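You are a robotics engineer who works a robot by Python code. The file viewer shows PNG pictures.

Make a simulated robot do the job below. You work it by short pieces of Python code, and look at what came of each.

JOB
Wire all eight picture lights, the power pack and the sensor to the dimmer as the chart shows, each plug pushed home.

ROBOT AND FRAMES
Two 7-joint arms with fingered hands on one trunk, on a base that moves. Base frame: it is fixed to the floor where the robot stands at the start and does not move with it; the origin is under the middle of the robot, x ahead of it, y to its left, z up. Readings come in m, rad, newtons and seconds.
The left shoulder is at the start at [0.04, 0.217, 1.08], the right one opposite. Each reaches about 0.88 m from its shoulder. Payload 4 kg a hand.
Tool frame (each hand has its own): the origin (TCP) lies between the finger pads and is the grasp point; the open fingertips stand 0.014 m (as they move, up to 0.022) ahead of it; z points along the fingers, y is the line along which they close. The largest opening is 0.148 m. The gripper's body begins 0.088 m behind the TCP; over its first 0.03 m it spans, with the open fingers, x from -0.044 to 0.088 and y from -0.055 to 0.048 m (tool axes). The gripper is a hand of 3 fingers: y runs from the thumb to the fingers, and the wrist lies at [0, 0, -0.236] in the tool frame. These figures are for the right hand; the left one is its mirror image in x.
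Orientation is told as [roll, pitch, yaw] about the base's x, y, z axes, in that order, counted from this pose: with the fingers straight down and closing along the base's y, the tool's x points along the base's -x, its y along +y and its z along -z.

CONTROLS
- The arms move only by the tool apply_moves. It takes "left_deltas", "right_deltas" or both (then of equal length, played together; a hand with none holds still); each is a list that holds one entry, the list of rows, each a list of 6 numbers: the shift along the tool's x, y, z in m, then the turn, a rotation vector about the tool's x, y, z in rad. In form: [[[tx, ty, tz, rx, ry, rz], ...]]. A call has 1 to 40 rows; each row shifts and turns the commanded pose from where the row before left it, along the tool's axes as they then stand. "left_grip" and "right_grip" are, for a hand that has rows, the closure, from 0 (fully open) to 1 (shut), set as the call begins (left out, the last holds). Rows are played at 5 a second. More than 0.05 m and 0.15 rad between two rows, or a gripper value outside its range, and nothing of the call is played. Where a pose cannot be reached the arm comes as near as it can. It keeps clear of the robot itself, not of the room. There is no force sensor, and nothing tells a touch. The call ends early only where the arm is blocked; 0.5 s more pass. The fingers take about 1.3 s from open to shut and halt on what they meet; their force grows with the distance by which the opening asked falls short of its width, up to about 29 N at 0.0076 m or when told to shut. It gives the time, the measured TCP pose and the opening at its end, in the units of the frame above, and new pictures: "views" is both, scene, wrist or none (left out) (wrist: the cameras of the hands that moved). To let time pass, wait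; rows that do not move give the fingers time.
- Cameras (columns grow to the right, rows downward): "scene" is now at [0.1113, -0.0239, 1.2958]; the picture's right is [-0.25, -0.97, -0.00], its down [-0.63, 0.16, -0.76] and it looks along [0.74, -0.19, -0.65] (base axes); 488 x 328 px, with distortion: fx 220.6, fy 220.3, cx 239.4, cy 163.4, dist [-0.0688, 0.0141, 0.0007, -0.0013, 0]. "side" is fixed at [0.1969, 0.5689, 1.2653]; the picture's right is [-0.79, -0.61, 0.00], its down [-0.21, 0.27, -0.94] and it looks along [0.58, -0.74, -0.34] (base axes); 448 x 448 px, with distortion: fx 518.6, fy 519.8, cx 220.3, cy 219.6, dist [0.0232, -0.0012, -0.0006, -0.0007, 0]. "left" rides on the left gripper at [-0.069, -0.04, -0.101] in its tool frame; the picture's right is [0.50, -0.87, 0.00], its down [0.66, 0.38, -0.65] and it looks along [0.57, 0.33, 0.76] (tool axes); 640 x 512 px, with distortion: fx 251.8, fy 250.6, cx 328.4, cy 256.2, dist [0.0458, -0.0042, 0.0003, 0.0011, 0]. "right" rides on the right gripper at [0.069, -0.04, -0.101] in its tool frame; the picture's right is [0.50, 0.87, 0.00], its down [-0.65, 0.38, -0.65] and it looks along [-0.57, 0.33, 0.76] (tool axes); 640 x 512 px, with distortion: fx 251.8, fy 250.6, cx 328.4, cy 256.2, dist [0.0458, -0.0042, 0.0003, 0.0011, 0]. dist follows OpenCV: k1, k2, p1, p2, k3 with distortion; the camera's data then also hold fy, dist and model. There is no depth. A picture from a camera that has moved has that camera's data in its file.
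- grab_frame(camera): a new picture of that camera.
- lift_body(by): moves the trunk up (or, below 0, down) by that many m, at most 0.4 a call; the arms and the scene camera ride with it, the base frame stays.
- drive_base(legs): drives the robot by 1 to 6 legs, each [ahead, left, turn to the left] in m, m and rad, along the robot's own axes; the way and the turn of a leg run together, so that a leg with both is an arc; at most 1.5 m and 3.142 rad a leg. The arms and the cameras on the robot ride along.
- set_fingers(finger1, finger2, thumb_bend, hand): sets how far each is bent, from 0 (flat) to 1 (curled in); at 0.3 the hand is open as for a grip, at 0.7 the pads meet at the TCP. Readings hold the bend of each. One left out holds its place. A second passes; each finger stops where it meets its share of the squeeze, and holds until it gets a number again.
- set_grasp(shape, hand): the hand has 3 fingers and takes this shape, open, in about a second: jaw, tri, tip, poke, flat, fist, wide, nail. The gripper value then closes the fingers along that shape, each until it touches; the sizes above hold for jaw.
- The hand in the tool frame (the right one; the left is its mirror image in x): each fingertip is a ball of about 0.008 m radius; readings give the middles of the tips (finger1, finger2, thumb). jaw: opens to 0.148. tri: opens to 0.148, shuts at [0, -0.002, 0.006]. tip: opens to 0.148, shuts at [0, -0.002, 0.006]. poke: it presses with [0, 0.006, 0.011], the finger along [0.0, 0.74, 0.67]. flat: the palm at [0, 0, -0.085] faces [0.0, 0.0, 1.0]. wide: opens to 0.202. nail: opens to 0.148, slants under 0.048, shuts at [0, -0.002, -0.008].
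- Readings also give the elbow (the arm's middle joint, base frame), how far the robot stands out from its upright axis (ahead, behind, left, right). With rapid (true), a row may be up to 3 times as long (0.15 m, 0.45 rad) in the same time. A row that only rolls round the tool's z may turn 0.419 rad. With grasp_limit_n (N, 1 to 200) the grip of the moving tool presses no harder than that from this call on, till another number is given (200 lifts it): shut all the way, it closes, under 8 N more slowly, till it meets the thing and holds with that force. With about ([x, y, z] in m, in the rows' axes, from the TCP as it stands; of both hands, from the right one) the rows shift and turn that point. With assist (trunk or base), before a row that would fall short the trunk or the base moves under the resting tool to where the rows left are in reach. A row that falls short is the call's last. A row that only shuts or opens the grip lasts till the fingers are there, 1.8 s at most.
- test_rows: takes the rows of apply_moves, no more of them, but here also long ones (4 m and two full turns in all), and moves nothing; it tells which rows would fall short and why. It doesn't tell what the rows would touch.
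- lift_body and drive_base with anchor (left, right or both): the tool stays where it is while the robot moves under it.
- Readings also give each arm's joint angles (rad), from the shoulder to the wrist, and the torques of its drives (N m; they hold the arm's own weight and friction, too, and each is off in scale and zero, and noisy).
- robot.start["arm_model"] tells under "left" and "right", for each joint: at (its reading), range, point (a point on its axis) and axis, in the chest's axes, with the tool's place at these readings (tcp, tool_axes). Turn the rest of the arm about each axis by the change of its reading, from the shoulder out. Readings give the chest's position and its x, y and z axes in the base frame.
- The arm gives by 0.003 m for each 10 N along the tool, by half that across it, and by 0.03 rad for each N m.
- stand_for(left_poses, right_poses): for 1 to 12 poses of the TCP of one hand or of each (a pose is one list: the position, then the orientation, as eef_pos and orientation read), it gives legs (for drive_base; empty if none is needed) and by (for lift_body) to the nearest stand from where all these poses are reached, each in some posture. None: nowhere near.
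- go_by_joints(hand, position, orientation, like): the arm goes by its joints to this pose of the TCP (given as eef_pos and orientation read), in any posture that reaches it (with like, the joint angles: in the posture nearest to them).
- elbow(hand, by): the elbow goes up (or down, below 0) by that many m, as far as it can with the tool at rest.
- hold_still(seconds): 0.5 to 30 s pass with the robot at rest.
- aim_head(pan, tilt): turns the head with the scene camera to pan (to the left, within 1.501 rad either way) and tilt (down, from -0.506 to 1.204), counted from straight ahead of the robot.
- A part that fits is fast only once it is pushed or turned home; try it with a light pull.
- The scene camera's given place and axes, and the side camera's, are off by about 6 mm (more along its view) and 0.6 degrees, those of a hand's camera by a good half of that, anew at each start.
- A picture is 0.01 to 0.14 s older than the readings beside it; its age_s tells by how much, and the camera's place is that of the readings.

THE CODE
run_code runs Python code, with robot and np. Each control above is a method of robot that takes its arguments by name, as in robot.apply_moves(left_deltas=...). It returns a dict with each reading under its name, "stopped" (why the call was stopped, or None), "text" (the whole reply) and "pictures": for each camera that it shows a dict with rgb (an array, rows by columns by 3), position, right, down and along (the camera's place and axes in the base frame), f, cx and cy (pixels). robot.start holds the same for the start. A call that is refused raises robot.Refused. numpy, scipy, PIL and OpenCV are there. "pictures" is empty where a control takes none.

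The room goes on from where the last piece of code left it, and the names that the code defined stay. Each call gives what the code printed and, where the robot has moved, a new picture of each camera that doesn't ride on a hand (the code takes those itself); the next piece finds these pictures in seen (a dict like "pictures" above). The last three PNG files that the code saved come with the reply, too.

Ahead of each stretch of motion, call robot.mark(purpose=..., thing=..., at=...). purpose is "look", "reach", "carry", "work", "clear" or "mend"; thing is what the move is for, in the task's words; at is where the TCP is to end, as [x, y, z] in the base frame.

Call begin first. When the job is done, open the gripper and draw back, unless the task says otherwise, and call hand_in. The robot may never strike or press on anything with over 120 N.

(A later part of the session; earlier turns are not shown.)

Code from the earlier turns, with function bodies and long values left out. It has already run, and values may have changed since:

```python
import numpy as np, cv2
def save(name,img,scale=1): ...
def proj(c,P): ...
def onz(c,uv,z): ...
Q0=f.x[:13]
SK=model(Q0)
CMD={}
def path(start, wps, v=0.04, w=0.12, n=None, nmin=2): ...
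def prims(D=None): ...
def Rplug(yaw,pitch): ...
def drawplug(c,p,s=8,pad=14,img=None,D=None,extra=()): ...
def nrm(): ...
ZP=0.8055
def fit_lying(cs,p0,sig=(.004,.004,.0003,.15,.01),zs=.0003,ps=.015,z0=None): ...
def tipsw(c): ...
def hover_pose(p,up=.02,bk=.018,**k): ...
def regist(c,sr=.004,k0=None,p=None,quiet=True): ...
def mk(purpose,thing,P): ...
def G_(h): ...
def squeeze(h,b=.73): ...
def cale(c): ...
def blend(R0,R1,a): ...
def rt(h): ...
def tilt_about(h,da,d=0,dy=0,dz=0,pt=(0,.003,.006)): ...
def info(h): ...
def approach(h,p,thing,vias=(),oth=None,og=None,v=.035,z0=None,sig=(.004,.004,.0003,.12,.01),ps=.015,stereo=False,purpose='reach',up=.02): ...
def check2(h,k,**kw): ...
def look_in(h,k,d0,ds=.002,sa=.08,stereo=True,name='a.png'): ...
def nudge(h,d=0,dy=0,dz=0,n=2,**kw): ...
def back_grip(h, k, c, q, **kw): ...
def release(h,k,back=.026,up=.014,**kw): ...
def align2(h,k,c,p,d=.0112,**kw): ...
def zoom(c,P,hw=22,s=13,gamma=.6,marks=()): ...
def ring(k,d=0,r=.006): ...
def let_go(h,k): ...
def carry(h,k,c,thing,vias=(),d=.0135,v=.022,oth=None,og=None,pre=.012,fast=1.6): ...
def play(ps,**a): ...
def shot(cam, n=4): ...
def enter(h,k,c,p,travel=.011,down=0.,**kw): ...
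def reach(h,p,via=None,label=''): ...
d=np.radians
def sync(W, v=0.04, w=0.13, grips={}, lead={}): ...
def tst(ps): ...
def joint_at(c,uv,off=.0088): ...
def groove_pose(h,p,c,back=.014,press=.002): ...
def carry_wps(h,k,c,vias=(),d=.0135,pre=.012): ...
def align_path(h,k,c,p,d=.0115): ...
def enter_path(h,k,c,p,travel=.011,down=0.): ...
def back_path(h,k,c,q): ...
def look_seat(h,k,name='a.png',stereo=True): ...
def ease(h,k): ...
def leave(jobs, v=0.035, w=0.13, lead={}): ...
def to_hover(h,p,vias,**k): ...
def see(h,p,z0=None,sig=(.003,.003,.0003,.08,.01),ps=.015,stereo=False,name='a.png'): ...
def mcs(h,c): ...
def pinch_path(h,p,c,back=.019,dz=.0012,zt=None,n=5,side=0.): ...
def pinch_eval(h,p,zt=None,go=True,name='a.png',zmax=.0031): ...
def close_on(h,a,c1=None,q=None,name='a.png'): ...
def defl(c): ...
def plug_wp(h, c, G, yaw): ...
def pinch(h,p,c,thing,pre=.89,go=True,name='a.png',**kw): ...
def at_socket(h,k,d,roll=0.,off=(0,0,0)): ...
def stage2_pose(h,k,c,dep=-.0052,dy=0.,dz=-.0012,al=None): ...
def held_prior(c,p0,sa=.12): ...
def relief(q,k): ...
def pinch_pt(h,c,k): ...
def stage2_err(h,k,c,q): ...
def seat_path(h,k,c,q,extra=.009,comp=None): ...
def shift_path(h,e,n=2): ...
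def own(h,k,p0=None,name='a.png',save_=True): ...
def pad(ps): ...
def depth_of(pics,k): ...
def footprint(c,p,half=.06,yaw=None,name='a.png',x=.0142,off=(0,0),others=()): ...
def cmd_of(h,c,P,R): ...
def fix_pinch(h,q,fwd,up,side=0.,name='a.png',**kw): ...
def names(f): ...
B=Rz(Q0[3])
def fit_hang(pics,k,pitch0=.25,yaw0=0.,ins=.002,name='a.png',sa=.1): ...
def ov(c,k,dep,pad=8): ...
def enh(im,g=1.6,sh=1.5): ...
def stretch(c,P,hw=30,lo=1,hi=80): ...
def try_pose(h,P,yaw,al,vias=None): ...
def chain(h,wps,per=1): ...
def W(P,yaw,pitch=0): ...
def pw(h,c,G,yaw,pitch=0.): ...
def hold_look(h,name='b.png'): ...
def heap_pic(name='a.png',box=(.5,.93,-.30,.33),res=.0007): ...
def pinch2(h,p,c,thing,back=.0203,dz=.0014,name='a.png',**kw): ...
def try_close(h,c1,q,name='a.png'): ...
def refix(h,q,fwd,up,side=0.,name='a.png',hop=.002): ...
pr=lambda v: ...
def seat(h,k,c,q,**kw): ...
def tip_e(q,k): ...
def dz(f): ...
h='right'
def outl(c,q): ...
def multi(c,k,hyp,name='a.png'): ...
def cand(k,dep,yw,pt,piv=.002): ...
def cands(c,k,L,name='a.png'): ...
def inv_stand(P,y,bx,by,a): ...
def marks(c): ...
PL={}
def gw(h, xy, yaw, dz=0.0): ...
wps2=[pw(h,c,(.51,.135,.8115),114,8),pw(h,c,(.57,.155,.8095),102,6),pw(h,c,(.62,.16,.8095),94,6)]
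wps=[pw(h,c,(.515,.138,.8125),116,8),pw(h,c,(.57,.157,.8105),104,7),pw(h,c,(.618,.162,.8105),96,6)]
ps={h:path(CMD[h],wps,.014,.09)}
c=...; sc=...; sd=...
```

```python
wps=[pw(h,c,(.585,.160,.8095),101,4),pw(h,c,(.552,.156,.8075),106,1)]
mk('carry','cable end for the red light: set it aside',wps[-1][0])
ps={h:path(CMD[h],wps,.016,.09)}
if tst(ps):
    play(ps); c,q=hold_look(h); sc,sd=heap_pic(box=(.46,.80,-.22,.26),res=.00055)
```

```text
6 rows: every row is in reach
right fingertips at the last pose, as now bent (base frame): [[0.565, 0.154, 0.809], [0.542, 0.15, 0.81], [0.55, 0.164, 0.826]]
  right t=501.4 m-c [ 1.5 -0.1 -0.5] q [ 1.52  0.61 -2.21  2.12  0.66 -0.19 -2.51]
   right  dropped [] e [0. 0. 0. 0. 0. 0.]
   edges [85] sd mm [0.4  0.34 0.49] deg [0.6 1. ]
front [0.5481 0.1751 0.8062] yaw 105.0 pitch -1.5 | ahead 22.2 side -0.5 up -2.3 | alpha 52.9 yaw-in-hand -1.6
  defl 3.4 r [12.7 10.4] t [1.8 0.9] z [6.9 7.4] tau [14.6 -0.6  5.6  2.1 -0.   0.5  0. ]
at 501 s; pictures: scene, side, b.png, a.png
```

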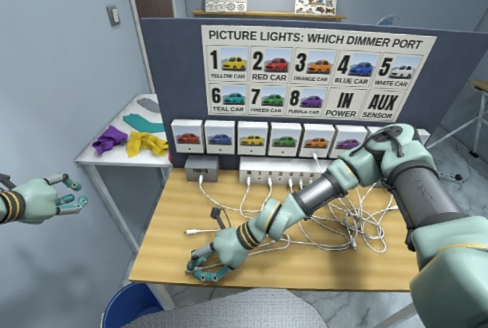

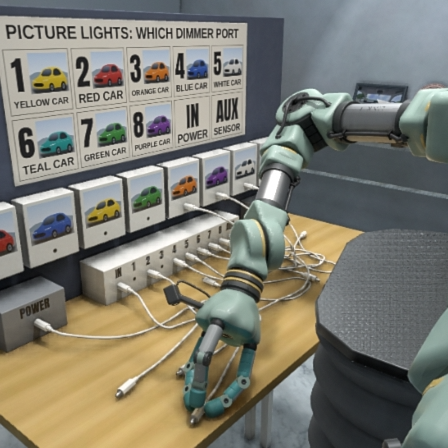

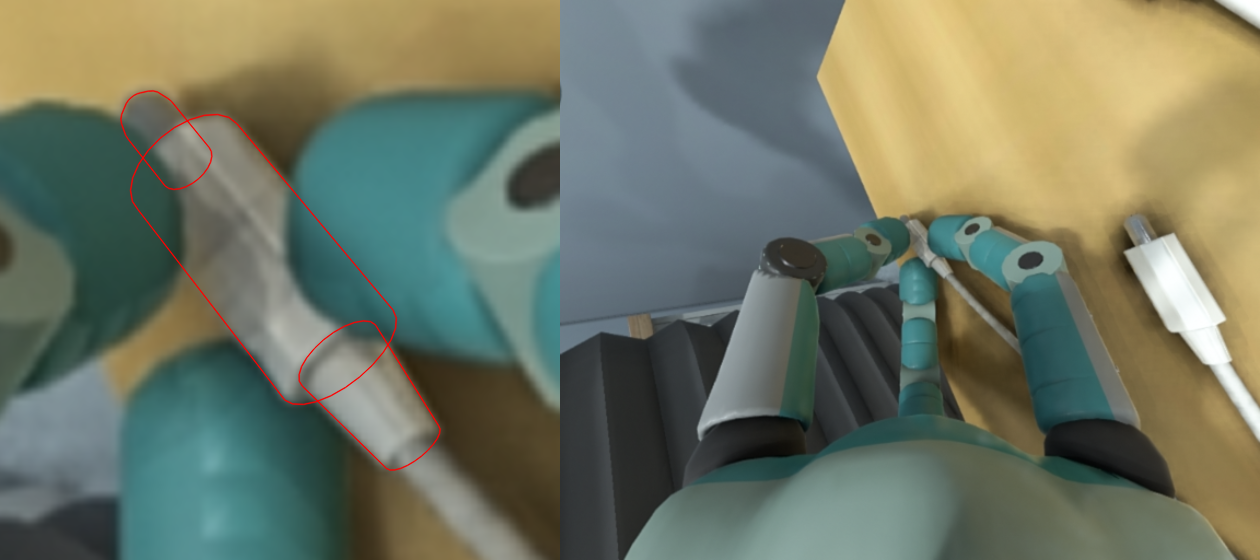

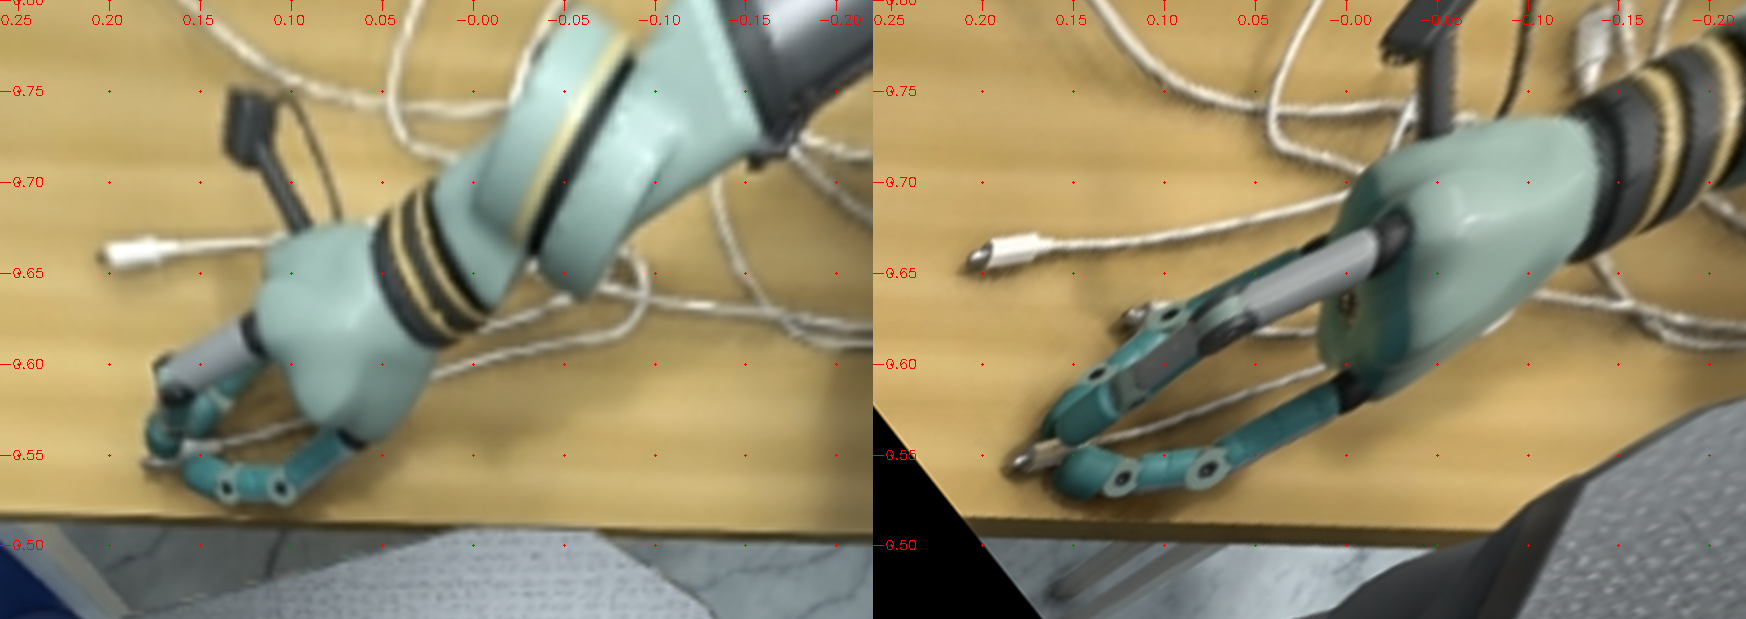

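```python
PL['b']=q; PL['d'],cs=fit_lying([c],np.array([.627,.113,ZP,d(86),0]),sig=(.005,.005,.0003,.12,.01)); save('b.png',drawplug(cs[0],PL['d'],s=4,pad=20))
Pc,Rc=CMD[h]; Hh=hover_pose(PL['d'])
mk('clear','cable end for the red light',Pc+[0,0,.025])
play({h:[(Pc+[0,0,.0005],Rc)]},right_grip=.862)
mk('reach','cable end for port 1',Hh[0])
ps={h:path(CMD[h],[(Pc+[.002,-.004,.022],Rc),((Pc+Hh[0])/2+[0,0,.022],blend(Rc,Hh[1],.5)),Hh],.025,.12)}
if tst(ps): play(ps); c,PL['d']=see(h,PL['d']); print(rt(h))
```

```text
edges [345] sd mm [0.02 0.03 0.2 ] deg [0.1 0.5]
front [0.6269 0.1135 0.8057] yaw 84.3 pitch -0.1
  right t=502.8 m-c [-0.4 -0.2 -1.1] q [ 1.52  0.61 -2.22  2.12  0.66 -0.19 -2.51]
7 rows: every row is in reach
right fingertips at the last pose, as now bent (base frame): [[0.64, 0.074, 0.825], [0.609, 0.078, 0.825], [0.625, 0.091, 0.845]]
  right t=504.6 m-c [ 0.3 -1.4 -1.1] q [ 1.5   0.89 -2.12  2.21  0.63 -0.36 -2.34]
   right  dropped [] e [0. 0. 0. 0. 0. 0.]
   edges [101] sd mm [0.16 0.29 0.32] deg [0.4 0.7]
front [0.6247 0.1133 0.8055] yaw 84.4 pitch -0.1
r [18.1 19.3] t [-0.3  0. ] z [6.4 6. ]
at 505 s; pictures: scene, side, b.png, a.png
```

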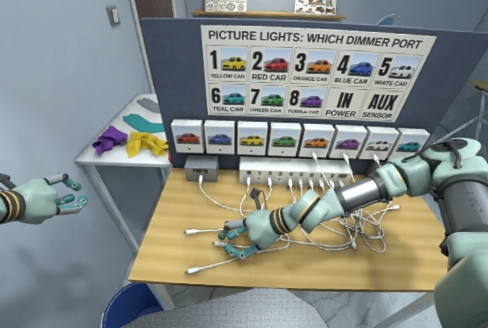

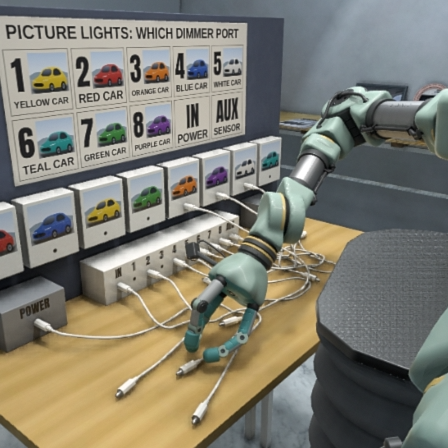

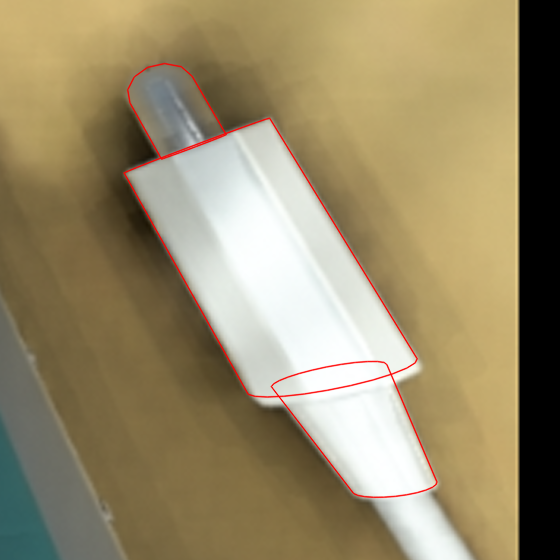

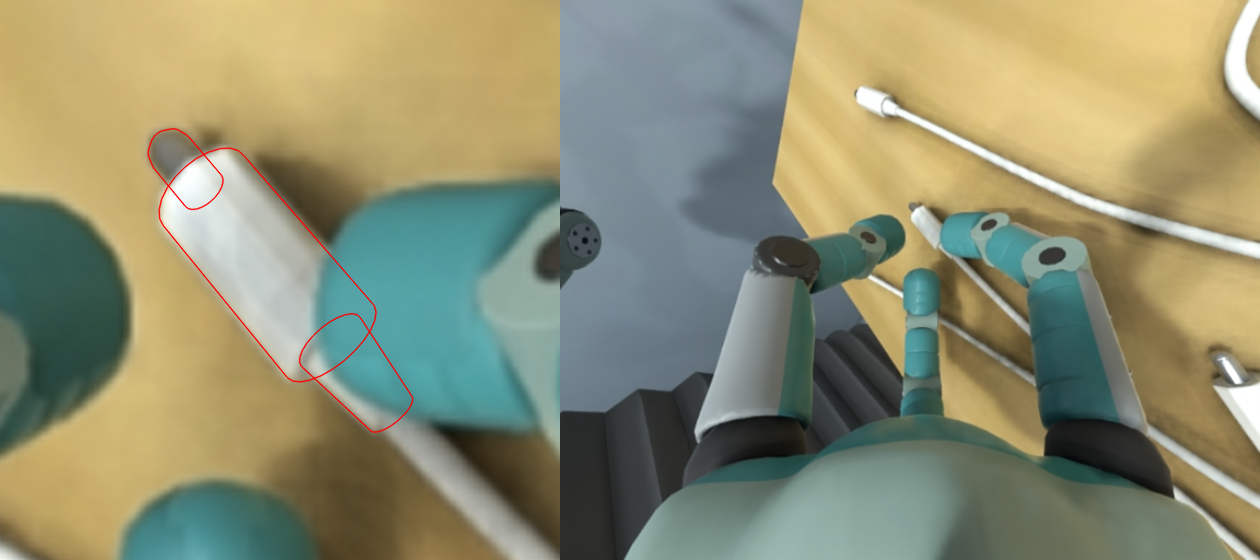

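```python
c,q,ok=pinch2(h,PL['d'],c,'cable end for port 1',back=.0192,dz=.0008); print(ok)
```

```text
settled m-c [-2.1 -0.7 -0.3]
  right t=506.1 m-c [ 1.4 -2.1 -0.2] q [ 1.43  0.83 -2.08  2.16  0.6  -0.39 -2.3 ]
   right  dropped [] e [0. 0. 0. 0. 0. 0.]
   edges [104] sd mm [0.17 0.25 0.29] deg [0.4 0.7]
front [0.6266 0.1134 0.8056] yaw 83.9 pitch 0.1
  settled m-c [-0.  -1.8  0.8]
  right before squeeze: behind 20.1 side -0.1 tips above axis 1.2 defl 1.5 yaw err 0.5
  NOT squeezed
   tips [[12.0, 2.7, 7.2], [-10.7, 3.6, 7.2], [0.0, -16.1, 5.2]]
   right  dropped [] e [0. 0. 0. 0. 0. 0.]
   edges [86] sd mm [0.25 0.36 0.45] deg [0.6 0.9]
front [0.6272 0.1172 0.8047] yaw 84.3 pitch 0.1 | ahead 19.5 side -0.0 up -2.4 | alpha 49.7 yaw-in-hand -0.1
  after squeeze: defl 3.6
   r [11.7 11.1] t [3.7 2.2] z [7.2 7.2]
True
at 507 s; pictures: scene, side, a.png
```

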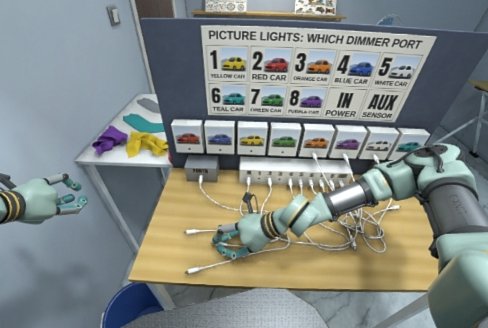

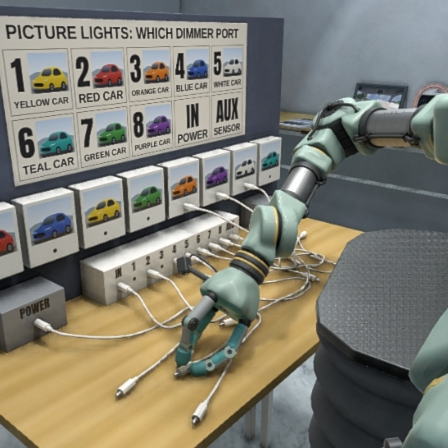

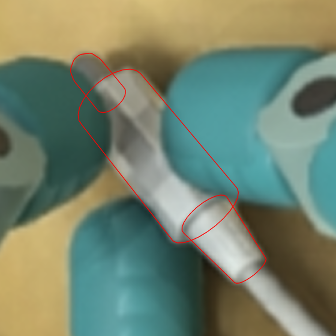

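```python
k='p1'
v1=[pw(h,c,(.630,.092,.835),82),pw(h,c,(.650,.070,.885),68),pw(h,c,(.705,.025,.915),38),pw(h,c,(.765,-.008,.895),12)]
wps=carry_wps(h,k,c,vias=v1); mk('carry','cable end for port 1',wps[-1][0])
ps={h:path(CMD[h],wps,.026,.12)}; i=int(np.argmin([np.linalg.norm(p[0]-v1[-1][0]) for p in ps[h]])); print(i,len(ps[h]))
if tst(ps):
    play(ps); c,q=own(h,k); sc,sd=heap_pic(name='b.png',box=(.50,.88,-.22,.26),res=.00055)
```

```text
11 17
17 rows: every row is in reach
right fingertips at the last pose, as now bent (base frame): [[0.832, -0.028, 0.832], [0.833, -0.005, 0.832], [0.844, -0.017, 0.847]]
  right t=511.2 m-c [ 0.9 -1.3 -3. ] q [ 1.33  0.68 -1.8   1.98  0.9  -1.75 -0.77]
   right p1,p3,red,blue,yellow dropped [] e [-1.2 -0.4 -0.6 -1.3  1.   2.3]
   edges [92] sd mm [0.39 0.31 0.51] deg [0.7 1.1]
   ahead 20.5 side 0.5 up -4.4 | alpha 51.2 yaw-in-hand 0.6 defl 2.9
   front vs p1: depth -13.8 side 0.5 up -5.3 | tip side 0.4 up -5.5 | yaw -0.4 pitch -1.4
at 511 s; pictures: scene, side, a.png, b.png
```

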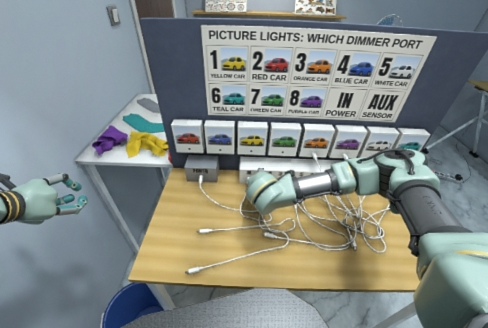

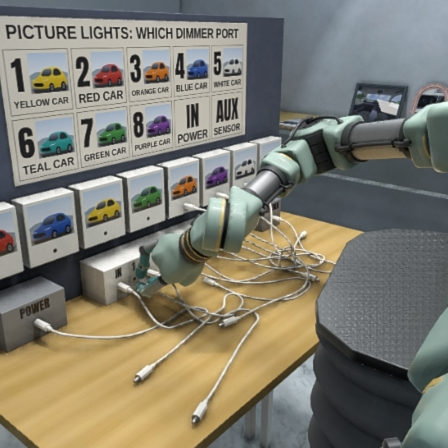

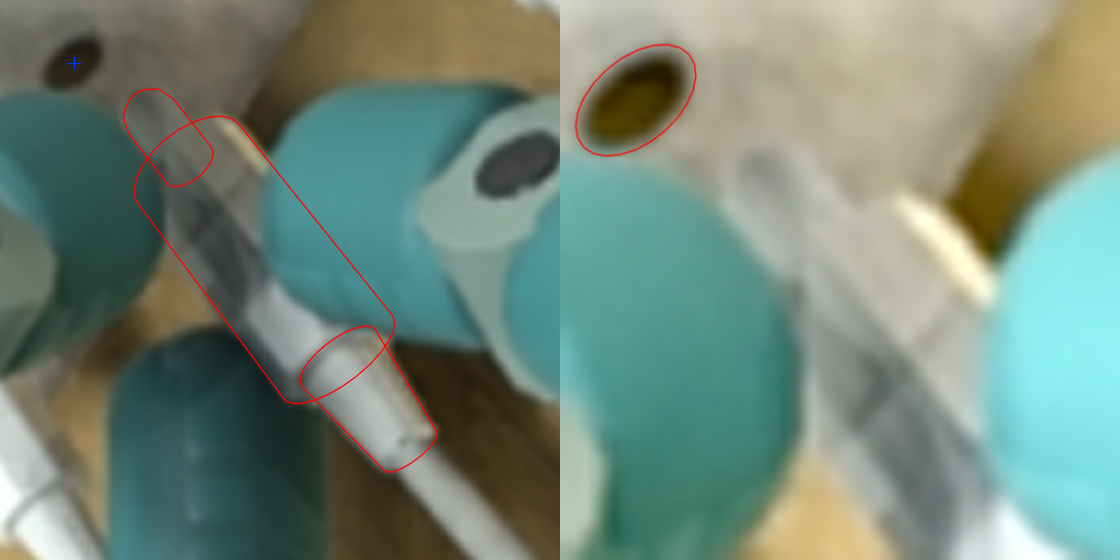

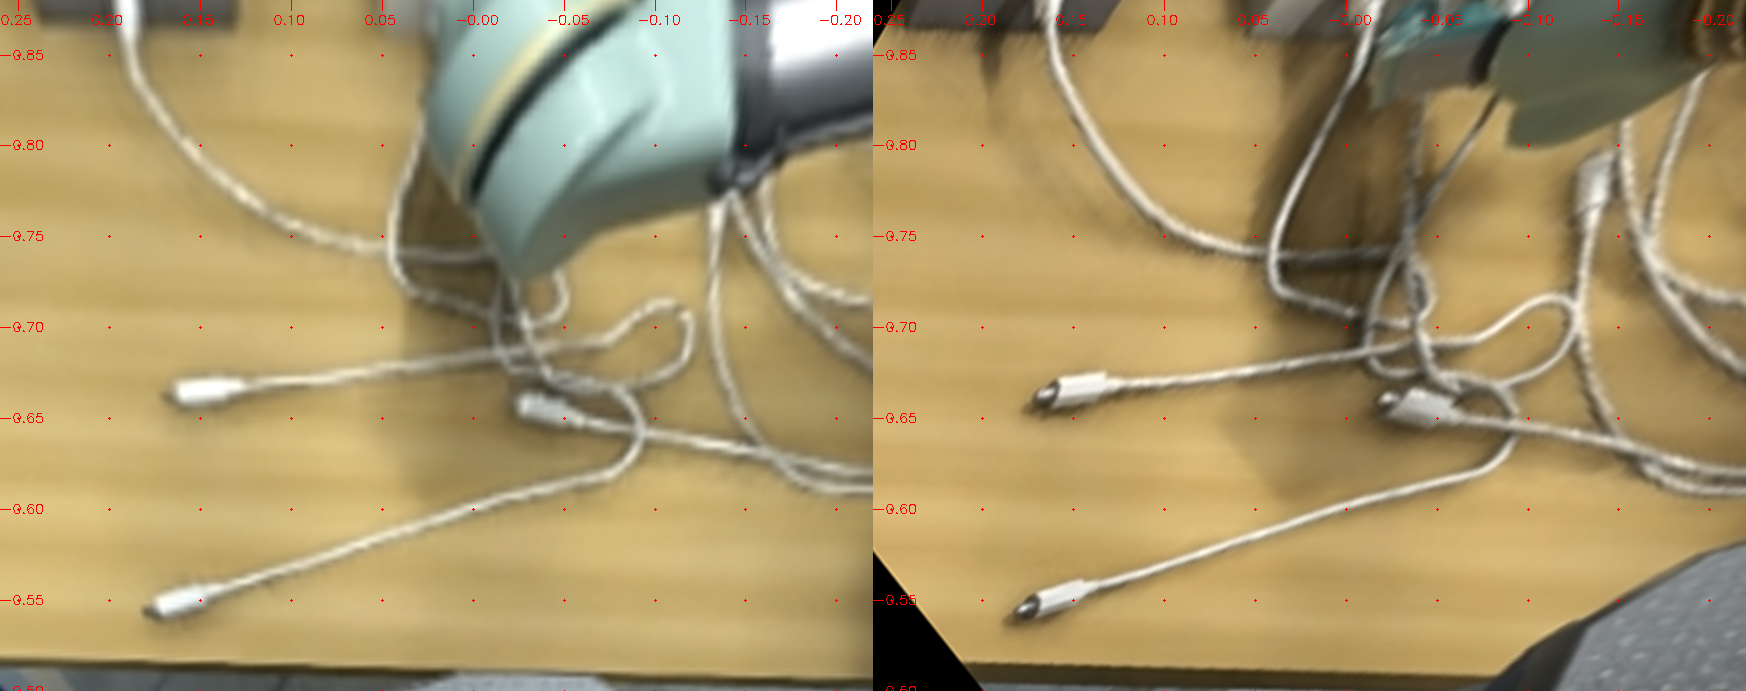

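```python
play({h:align_path(h,k,c,q,.0122)}); c,q=own(h,k); print(np.round(tip_e(q,k)*1e3,1),rt(h))
```

```text
right t=512.2 m-c [-1.6 -0.9 -0.4] q [ 1.33  0.68 -1.8   1.99  0.89 -1.78 -0.76]
   right p1,p3,red,blue,yellow dropped [] e [-0.3 -0.1 -0.6 -0.2  0.1  0.6]
   edges [78] sd mm [0.35 0.41 0.7 ] deg [1.1 1.8]
   ahead 20.7 side 0.5 up -4.5 | alpha 51.0 yaw-in-hand 0.4 defl 2.6
   front vs p1: depth -12.1 side 1.2 up 2.2 | tip side 1.2 up 2.2 | yaw -0.1 pitch 0.0
[-2.6  1.2  2.2] r [11.8 11.5] t [1.3 2.3] z [6.1 6.9]
at 512 s; pictures: scene, side, a.png
```

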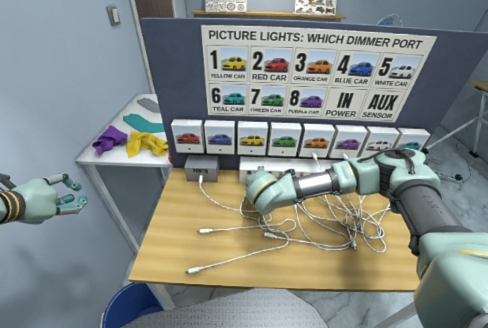

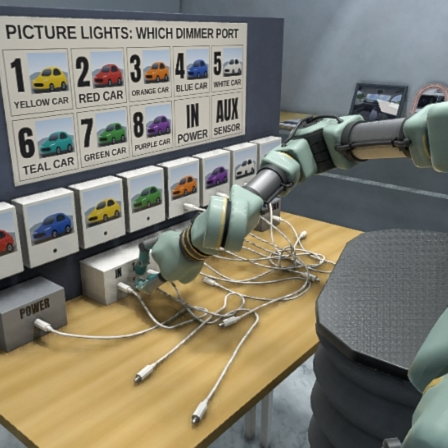

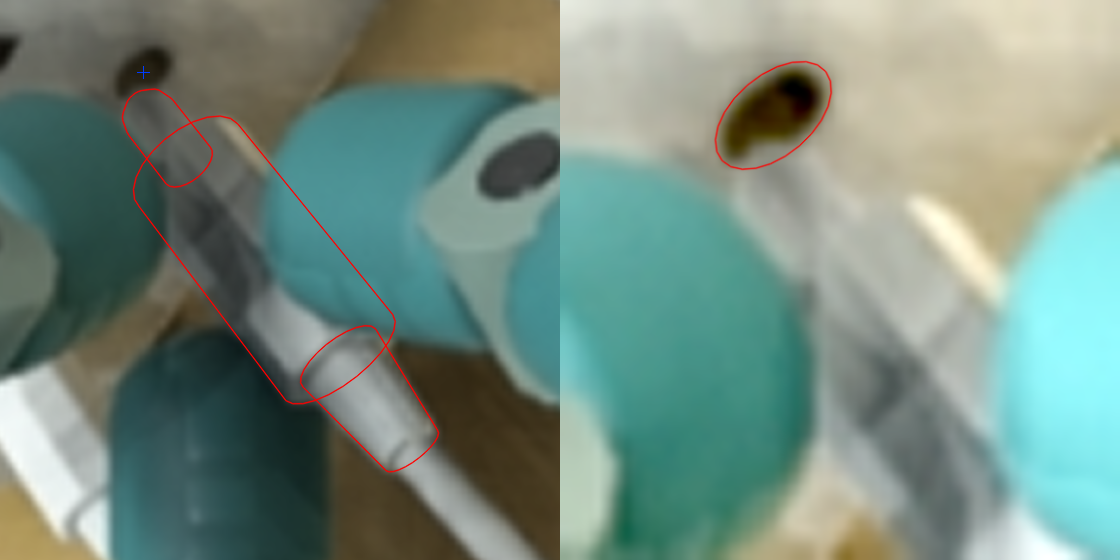

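```python
dz('enter_path'); dz('look_in'); dz('look_seat')
play({h:shift_path(h,[.0004,-.0013,-.0022],2)}); c,q=own(h,k); print(np.round(tip_e(q,k)*1e3,1),np.round(mcs(h,c)@B*1e3,1))
```

```text
enter_path (h, k, c, p, travel=0.011, down=0.0) set_held h, c p CALL POP_TOP tip_err p, k CALL =>e; PD 'pin' BINARY_SUBSCR e 0 BINARY_SUBSCR - =>d0; np array|self ST h '_joint torques' + BINARY_SUBSCR CALL T0 h =>; to_cmd h, c BUILD_LIST at_socket h, k max d0 0.0006 - PD 'pin' BINARY_SUBSCR 0.0012 + CALL CALL LIST_EXTEND INTRINSIC_LIST_TO_TUPLE CALL_FUNCTION_EX UNPACK_SEQUENCE =>A, R; to_cmd h, c BUILD_LIST at_socket h, k PD 'pin' BINARY_SUBSCR CALL LIST_EXTEND INTRINSIC_LIST_TO_TUPLE CALL_FUNCTION_EX UNPACK_SEQUENCE =>Z, _; Z nrm CALL travel * + 0 0 down BUILD_LIST - =>E; A, R BUILD_TUPLE BUILD_LIST (0.06, 0.18, 0.36, 0.58, 0.8, 0.95, 1.0) GET_ITER a SWAP BUILD_LIST SWAP GET_ITER to L2 =>a, A; E, A - a * + np array|self 0 0 down UNARY_NEGATIVE BUILD_LIST CALL a, a a * - * - R BUILD_TUPLE LIST_APPEND to L1 END_FOR POP_TOP SWAP =>a; + RETURN_VALUE SWAP POP_TOP SWAP =>a; RERAISE
look_in (h, k, d0, ds=0.002, sa=0.08, stereo=True, name='a.png') USED add|self k CALL POP_TOP regist shot h 3 CALL CALL =>c, stereo; TO_BOOL to L1 regist shot other h CALL 3 CALL CALL BUILD_LIST to L2 BUILD_LIST =>os_; fit_in c BUILD_LIST os_ + k, d0 ds, sa name ('ds', 'sa', 'name') CALL_KW =>q; print '  defl' defl c CALL rel c, q CALL 'F' force h T0 h BINARY_SUBSCR CALL 'thumb gap %.1f' 1000.0 SK k BINARY_SUBSCR tipsw c CALL 2 BINARY_SUBSCR - nrm CALL @ 0.008 - * % CALL POP_TOP c, q os_ BUILD_TUPLE RETURN_VALUE
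look_seat (h, k, name='a.png', stereo=True) look_in h, k -0.0005 None stereo ('name', 'stereo') CALL_KW =>r; print '  ' rt h CALL 'pinch' np round|self 1000.0 Rz Q0 3 BINARY_SUBSCR CALL T * pinch_of r 0 BINARY_SUBSCR CALL 0 BINARY_SUBSCR SK k BINARY_SUBSCR - @ 1 CALL CALL POP_TOP save name np hstack|self enumerate r 0 BINARY_SUBSCR BUILD_LIST r 2 BINARY_SUBSCR + CALL GET_ITER i x SWAP BUILD_LIST SWAP GET_ITER to L4 UNPACK_SEQUENCE =>i, x; zoom x SK k BINARY_SUBSCR 0.012 nrm CALL * - BUILD_LIST i 0 bool(==) to L2 (30, 10) to L3 (20, 15) LIST_EXTEND INTRINSIC_LIST_TO_TUPLE 'marks' ring k CALL BUILD_LIST BUILD_MAP CALL_FUNCTION_EX LIST_APPEND to L1 END_FOR POP_TOP SWAP =>x; =>i; CALL 0.8 CALL POP_TOP r RETURN_VALUE SWAP POP_TOP SWAP =>x; =>i; RERAISE
  right t=513.0 m-c [-1.4 -0.5  1.5] q [ 1.33  0.68 -1.8   1.99  0.88 -1.77 -0.76]
   right p1,p3,red,blue,yellow dropped [] e [-0.3  0.1  0.8 -1.2 -1.3 -0.9]
   edges [80] sd mm [0.35 0.4  0.69] deg [1.1 1.8]
   ahead 20.7 side 0.5 up -4.5 | alpha 51.2 yaw-in-hand 0.5 defl 2.9
   front vs p1: depth -11.9 side -0.5 up -0.1 | tip side -0.5 up -0.1 | yaw -0.2 pitch -0.0
[-2.4 -0.5 -0.1] [-0.9 -1.2  0.1]
at 513 s; pictures: scene, side, a.png
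```

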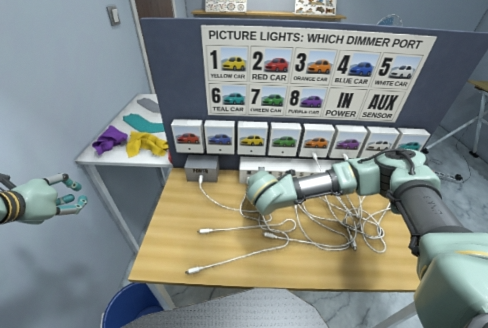

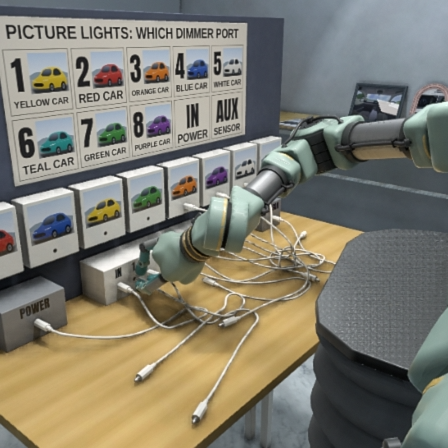

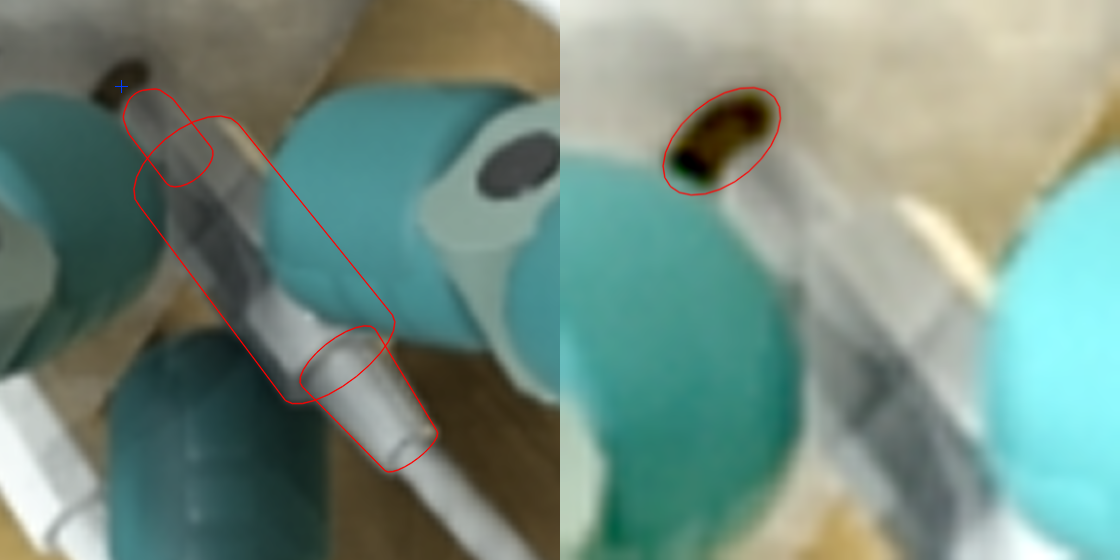

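```python
ps=enter_path(h,k,c,q,travel=.0098); mk('work','port 1 plug: insert',ps[-1][0]); play({h:ps}); c,q,_=look_in(h,k,-.005,stereo=False); print(rt(h),np.round(mcs(h,c)@B*1e3,1))
```

```text
right t=514.7 m-c [-3.2 -0.7 -0.8] q [ 1.34  0.68 -1.8   1.95  0.88 -1.72 -0.81]
   right p3,red,blue,yellow dropped [] e [-0.9 -0.5 -0.7 -1.9  0.3  0.1]
   edges [78] sd mm [0.47 0.27 0.41] deg [1.8 2.9]
   front vs p1: depth -5.6 side 0.0 up -0.4 | tip side -0.1 up 0.2 | yaw -0.6 pitch 3.5
  defl 0.8 ahead 18.6 side 0.8 up -3.0 | alpha 47.3 yaw-in-hand 1.3 F 6.7 thumb gap 4.0
r [12.6 12.2] t [-0.2  0.6] z [7.4 7.3] [-4.4  0.5 -2.3]
at 515 s; pictures: scene, side, a.png
```

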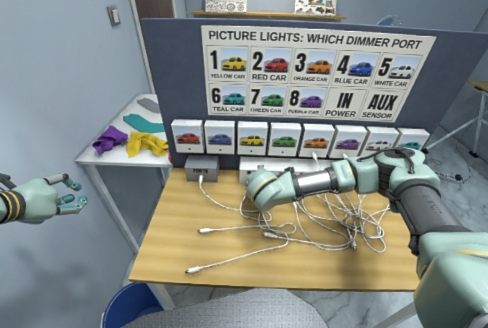

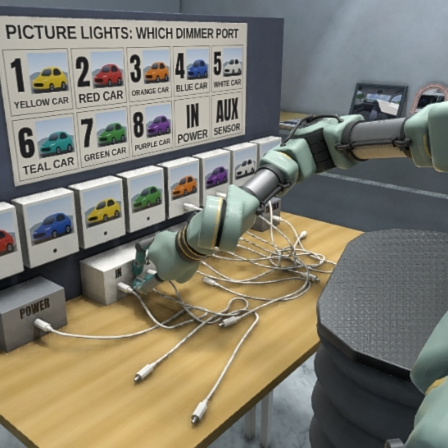

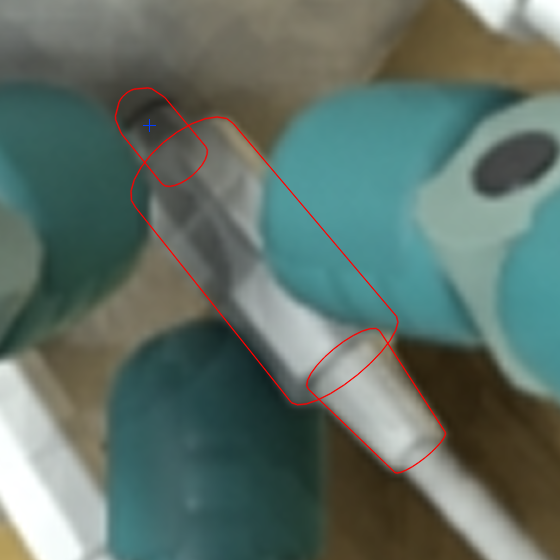

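```python
ps=back_path(h,k,c,q); play({h:ps[:1]}); play({h:ps[1:]},right_grip=.868)
c,q,_=look_in(h,k,-.0055,sa=.12,stereo=False); e=stage2_err(h,k,c,q); print(rt(h),np.round((tipsw(c)-SK[k])@B*1e3,1).tolist())
sd=shot('side',8); save('b.png',cv2.resize(drawplug(cale(sd),q,s=14,pad=14),(600,600)))
```

```text
right t=515.9 m-c [ 0.7 -0.8 -0.2] q [ 1.33  0.68 -1.8   1.96  0.88 -1.74 -0.79]
  right t=518.9 m-c [ 1.2 -1.  -0.5] q [ 1.31  0.68 -1.8   1.99  0.87 -1.78 -0.75]
   right p3,red,blue,yellow dropped [] e [ 0.3 -0.8 -1.1 -1.5  0.   0.7]
   edges [84] sd mm [0.64 0.28 0.49] deg [1.5 2.3]
   front vs p1: depth -6.4 side -0.3 up -0.0 | tip side -0.0 up -0.1 | yaw 1.8 pitch -0.5
  defl -0.7 ahead 36.6 side 2.0 up 8.2 | alpha 51.4 yaw-in-hand -1.2 F 0.1 thumb gap 18.2
  relief [-39.4  -1.4   0.3] hand should move [-0.9 -1.3  5. ]
r [17.6 17.7] t [-1.3 -0.6] z [5.8 5.6] [[-43.1, -14.3, -8.2], [-43.2, 15.3, -7.8], [-26.2, -0.2, 12.9]]
at 519 s; pictures: scene, side, a.png, b.png
```

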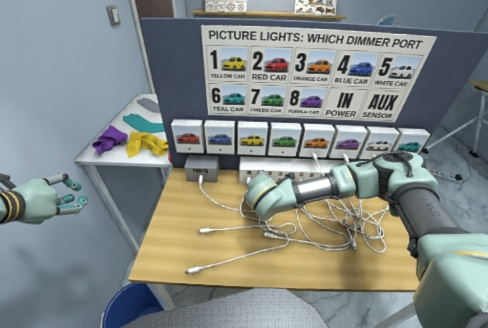

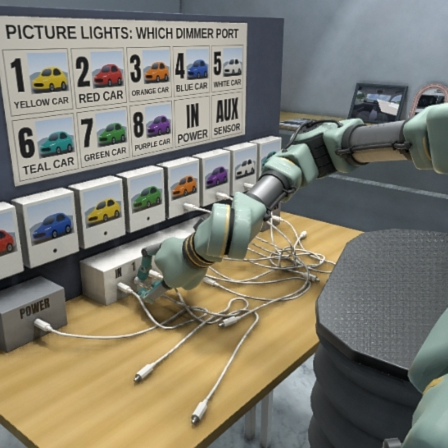

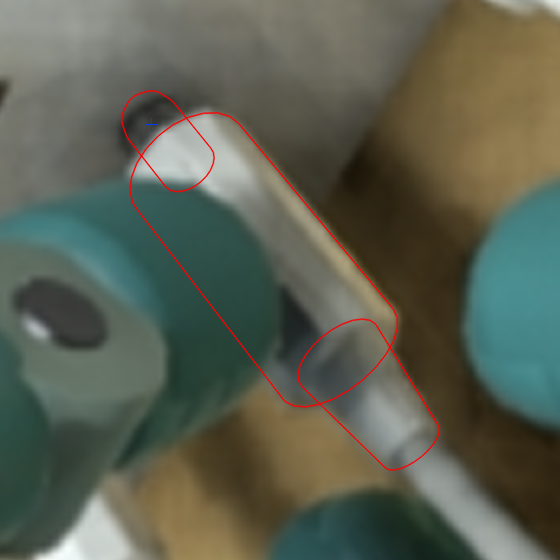

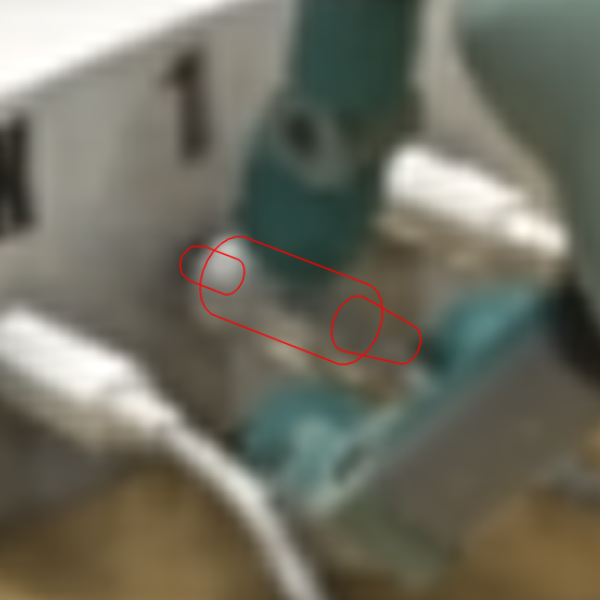

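```python
def sideov(sd,qs,k,nb=(),hw=24,s=11,gamma=.8):
    out=[]
    for x in qs:
        mk_=[]
        cc=cale(sd); im=zoom(sd,SK[k]-.02*nrm(),hw,s,gamma=gamma); u=proj(cc,SK[k]-.02*nrm()); o=np.array([int(u[0])-hw-.5,int(u[1])-hw-.5])
        for p,col in [(x,(255,0,0))]+[(np.r_[SK[n],Q0[3],0],(0,0,255)) for n in nb]:
            for P_ in prims():
                v=(proj(cc,p[:3]+P_@Rplug(p[3],p[4]).T)-o)*s; cv2.polylines(im,[cv2.convexHull(np.round(v*16).astype(np.int32))],True,col,1,cv2.LINE_AA,4)
        out.append(im)
    return np.hstack(out)
sd=shot('side',14)
qs=multi(c,k,((.03,.02,.004),(.11,-.01,.004),(.19,-.04,.004))); save('b.png',sideov(sd,qs,k,('IN','p2')))
```

```text
edges [85] sd mm [0.37 0.23 0.4 ] deg [0.7 1.1]
   front vs p1: depth -6.0 side -0.2 up -0.2 | tip side -0.1 up -0.0 | yaw 0.7 pitch 1.2
   edges [88] sd mm [0.36 0.23 0.4 ] deg [0.8 1.1]
   front vs p1: depth -5.4 side -0.1 up -0.5 | tip side -0.3 up 0.3 | yaw -1.6 pitch 4.7
   edges [91] sd mm [0.35 0.23 0.4 ] deg [0.8 1.1]
   front vs p1: depth -4.8 side 0.1 up -0.8 | tip side -0.6 up 0.6 | yaw -4.1 pitch 8.5
[[-39.0, -0.6, -0.9], [-38.2, 0.9, -3.2], [-37.3, 2.4, -5.7]] pinch [-39.   -0.1  -1.7] [[-43.1, -14.3, -8.2], [-43.2, 15.3, -7.8], [-26.2, -0.2, 12.9]] m-c [-0.5  0.9 -1.9] -0.7 r [17.6 17.7] t [-1.3 -0.6] z [5.8 5.6]
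at 519 s; pictures: c.png, a.png, b.png
```

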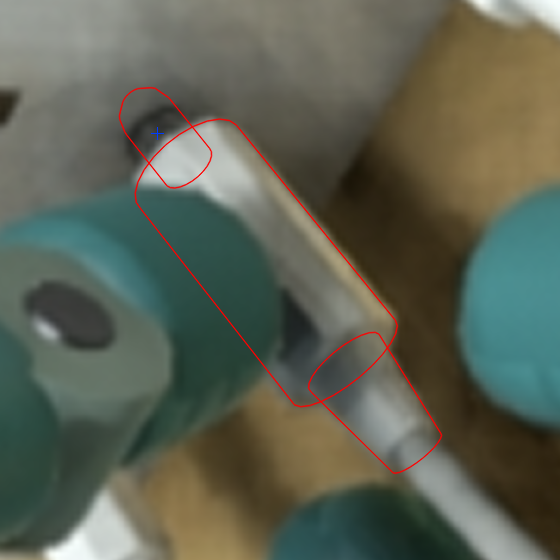

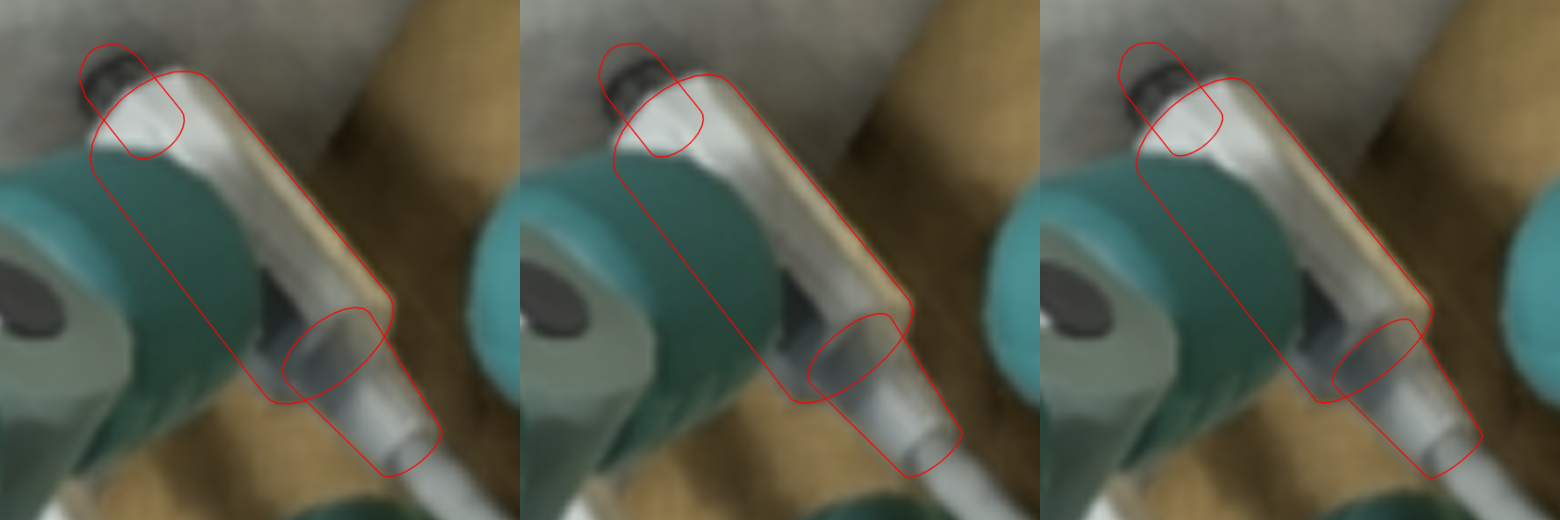

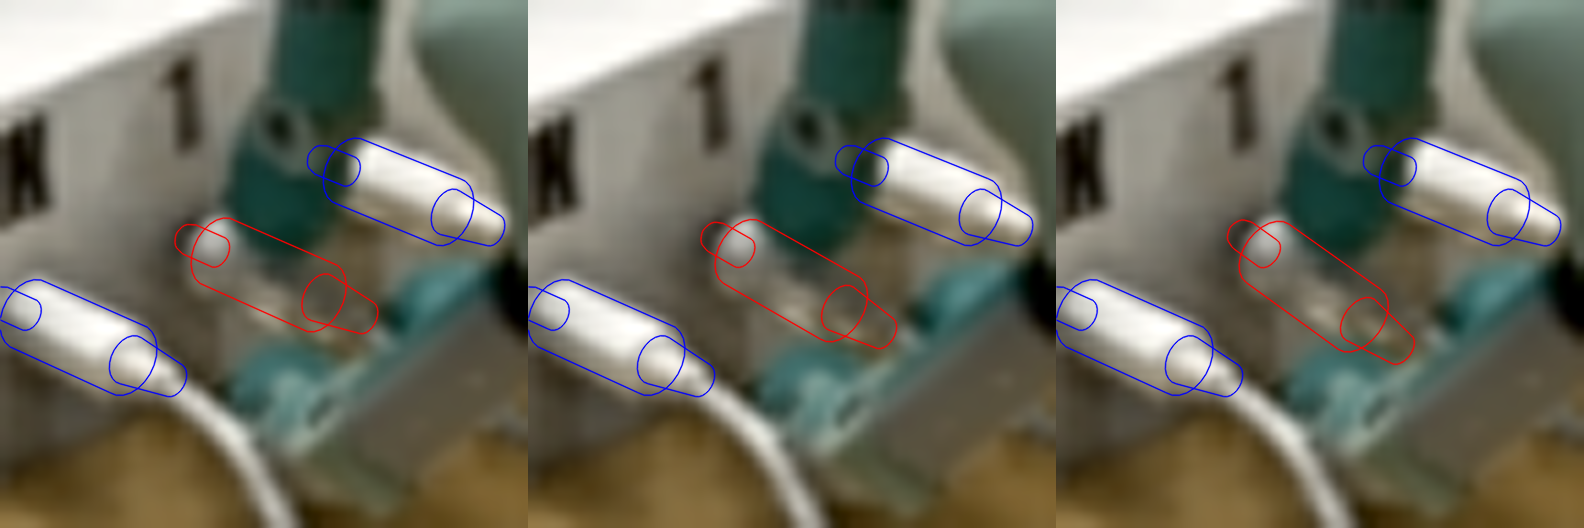

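```python
def to_relief(h,k,c,r,off=(.0014,0,.0042)):
    e=np.array(r)*1e-3+off-pinch_pt(h,c,k); mc=mcs(h,c)@B
    # the arm sticks by about 1 mm against the way it moves
    cmd=e+np.clip(mc,-.002,.002)*.5+np.sign(e)*np.minimum(np.abs(e),.001)*.4
    play({h:shift_path(h,cmd,2)}); c=regist(shot(h,4)); e=np.array(r)*1e-3+off-pinch_pt(h,c,k); print('  left to go',np.round(e*1e3,1)); return c,e
c,e=to_relief(h,k,c,(-38.3,.5,-2.8))
if np.abs(e).max()<.0014 and abs(e[2])<.001:
    squeeze(h); c=regist(shot(h,5)); qs=multi(c,k,((-.07,.03,.004),(.01,.0,.004),(.09,-.03,.004))); save('b.png',sideov(shot('side',12),qs,k,('IN','p2')))
```

```text
right t=519.7 m-c [1.  0.4 0.6] q [ 1.32  0.68 -1.8   1.99  0.88 -1.78 -0.76]
   right p3,red,blue,yellow dropped [] e [ 0.6 -1.1 -0.5 -0.7  0.4  1.6]
  left to go [-0.7 -1.   0. ]
   tips [[10.7, 0.2, 5.3], [-5.6, 2.7, 4.6], [0.7, -17.2, 5.7]]
   right p3,red,blue,yellow dropped [] e [ 0.5 -1.2 -0.5 -0.8  0.4  1.6]
   edges [35] sd mm [0.51 0.24 0.43] deg [0.9 1.2]
   front vs p1: depth -5.6 side -0.3 up 0.4 | tip side 0.0 up -0.3 | yaw 2.1 pitch -4.2
   edges [34] sd mm [0.52 0.24 0.43] deg [0.9 1.2]
   front vs p1: depth -5.1 side -0.1 up 0.1 | tip side -0.1 up 0.1 | yaw 0.0 pitch 0.2
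   edges [32] sd mm [0.51 0.24 0.43] deg [0.8 1.2]
   front vs p1: depth -4.8 side 0.2 up -0.3 | tip side -0.1 up 0.5 | yaw -1.8 pitch 4.9
[[-38.4, -1.6, 2.8], [-38.1, -0.1, -0.0], [-37.6, 1.2, -3.2]] pinch [-36.7   1.3   1.4] [[-35.1, -9.0, 2.8], [-37.3, 7.3, 1.3], [-23.9, 1.2, 16.1]] m-c [-0.9  1.  -0.7] 0.4 r [9.4 6.2] t [5.2 0.5] z [5.3 4.6]
at 521 s; pictures: scene, side, c.png, a.png, b.png
```

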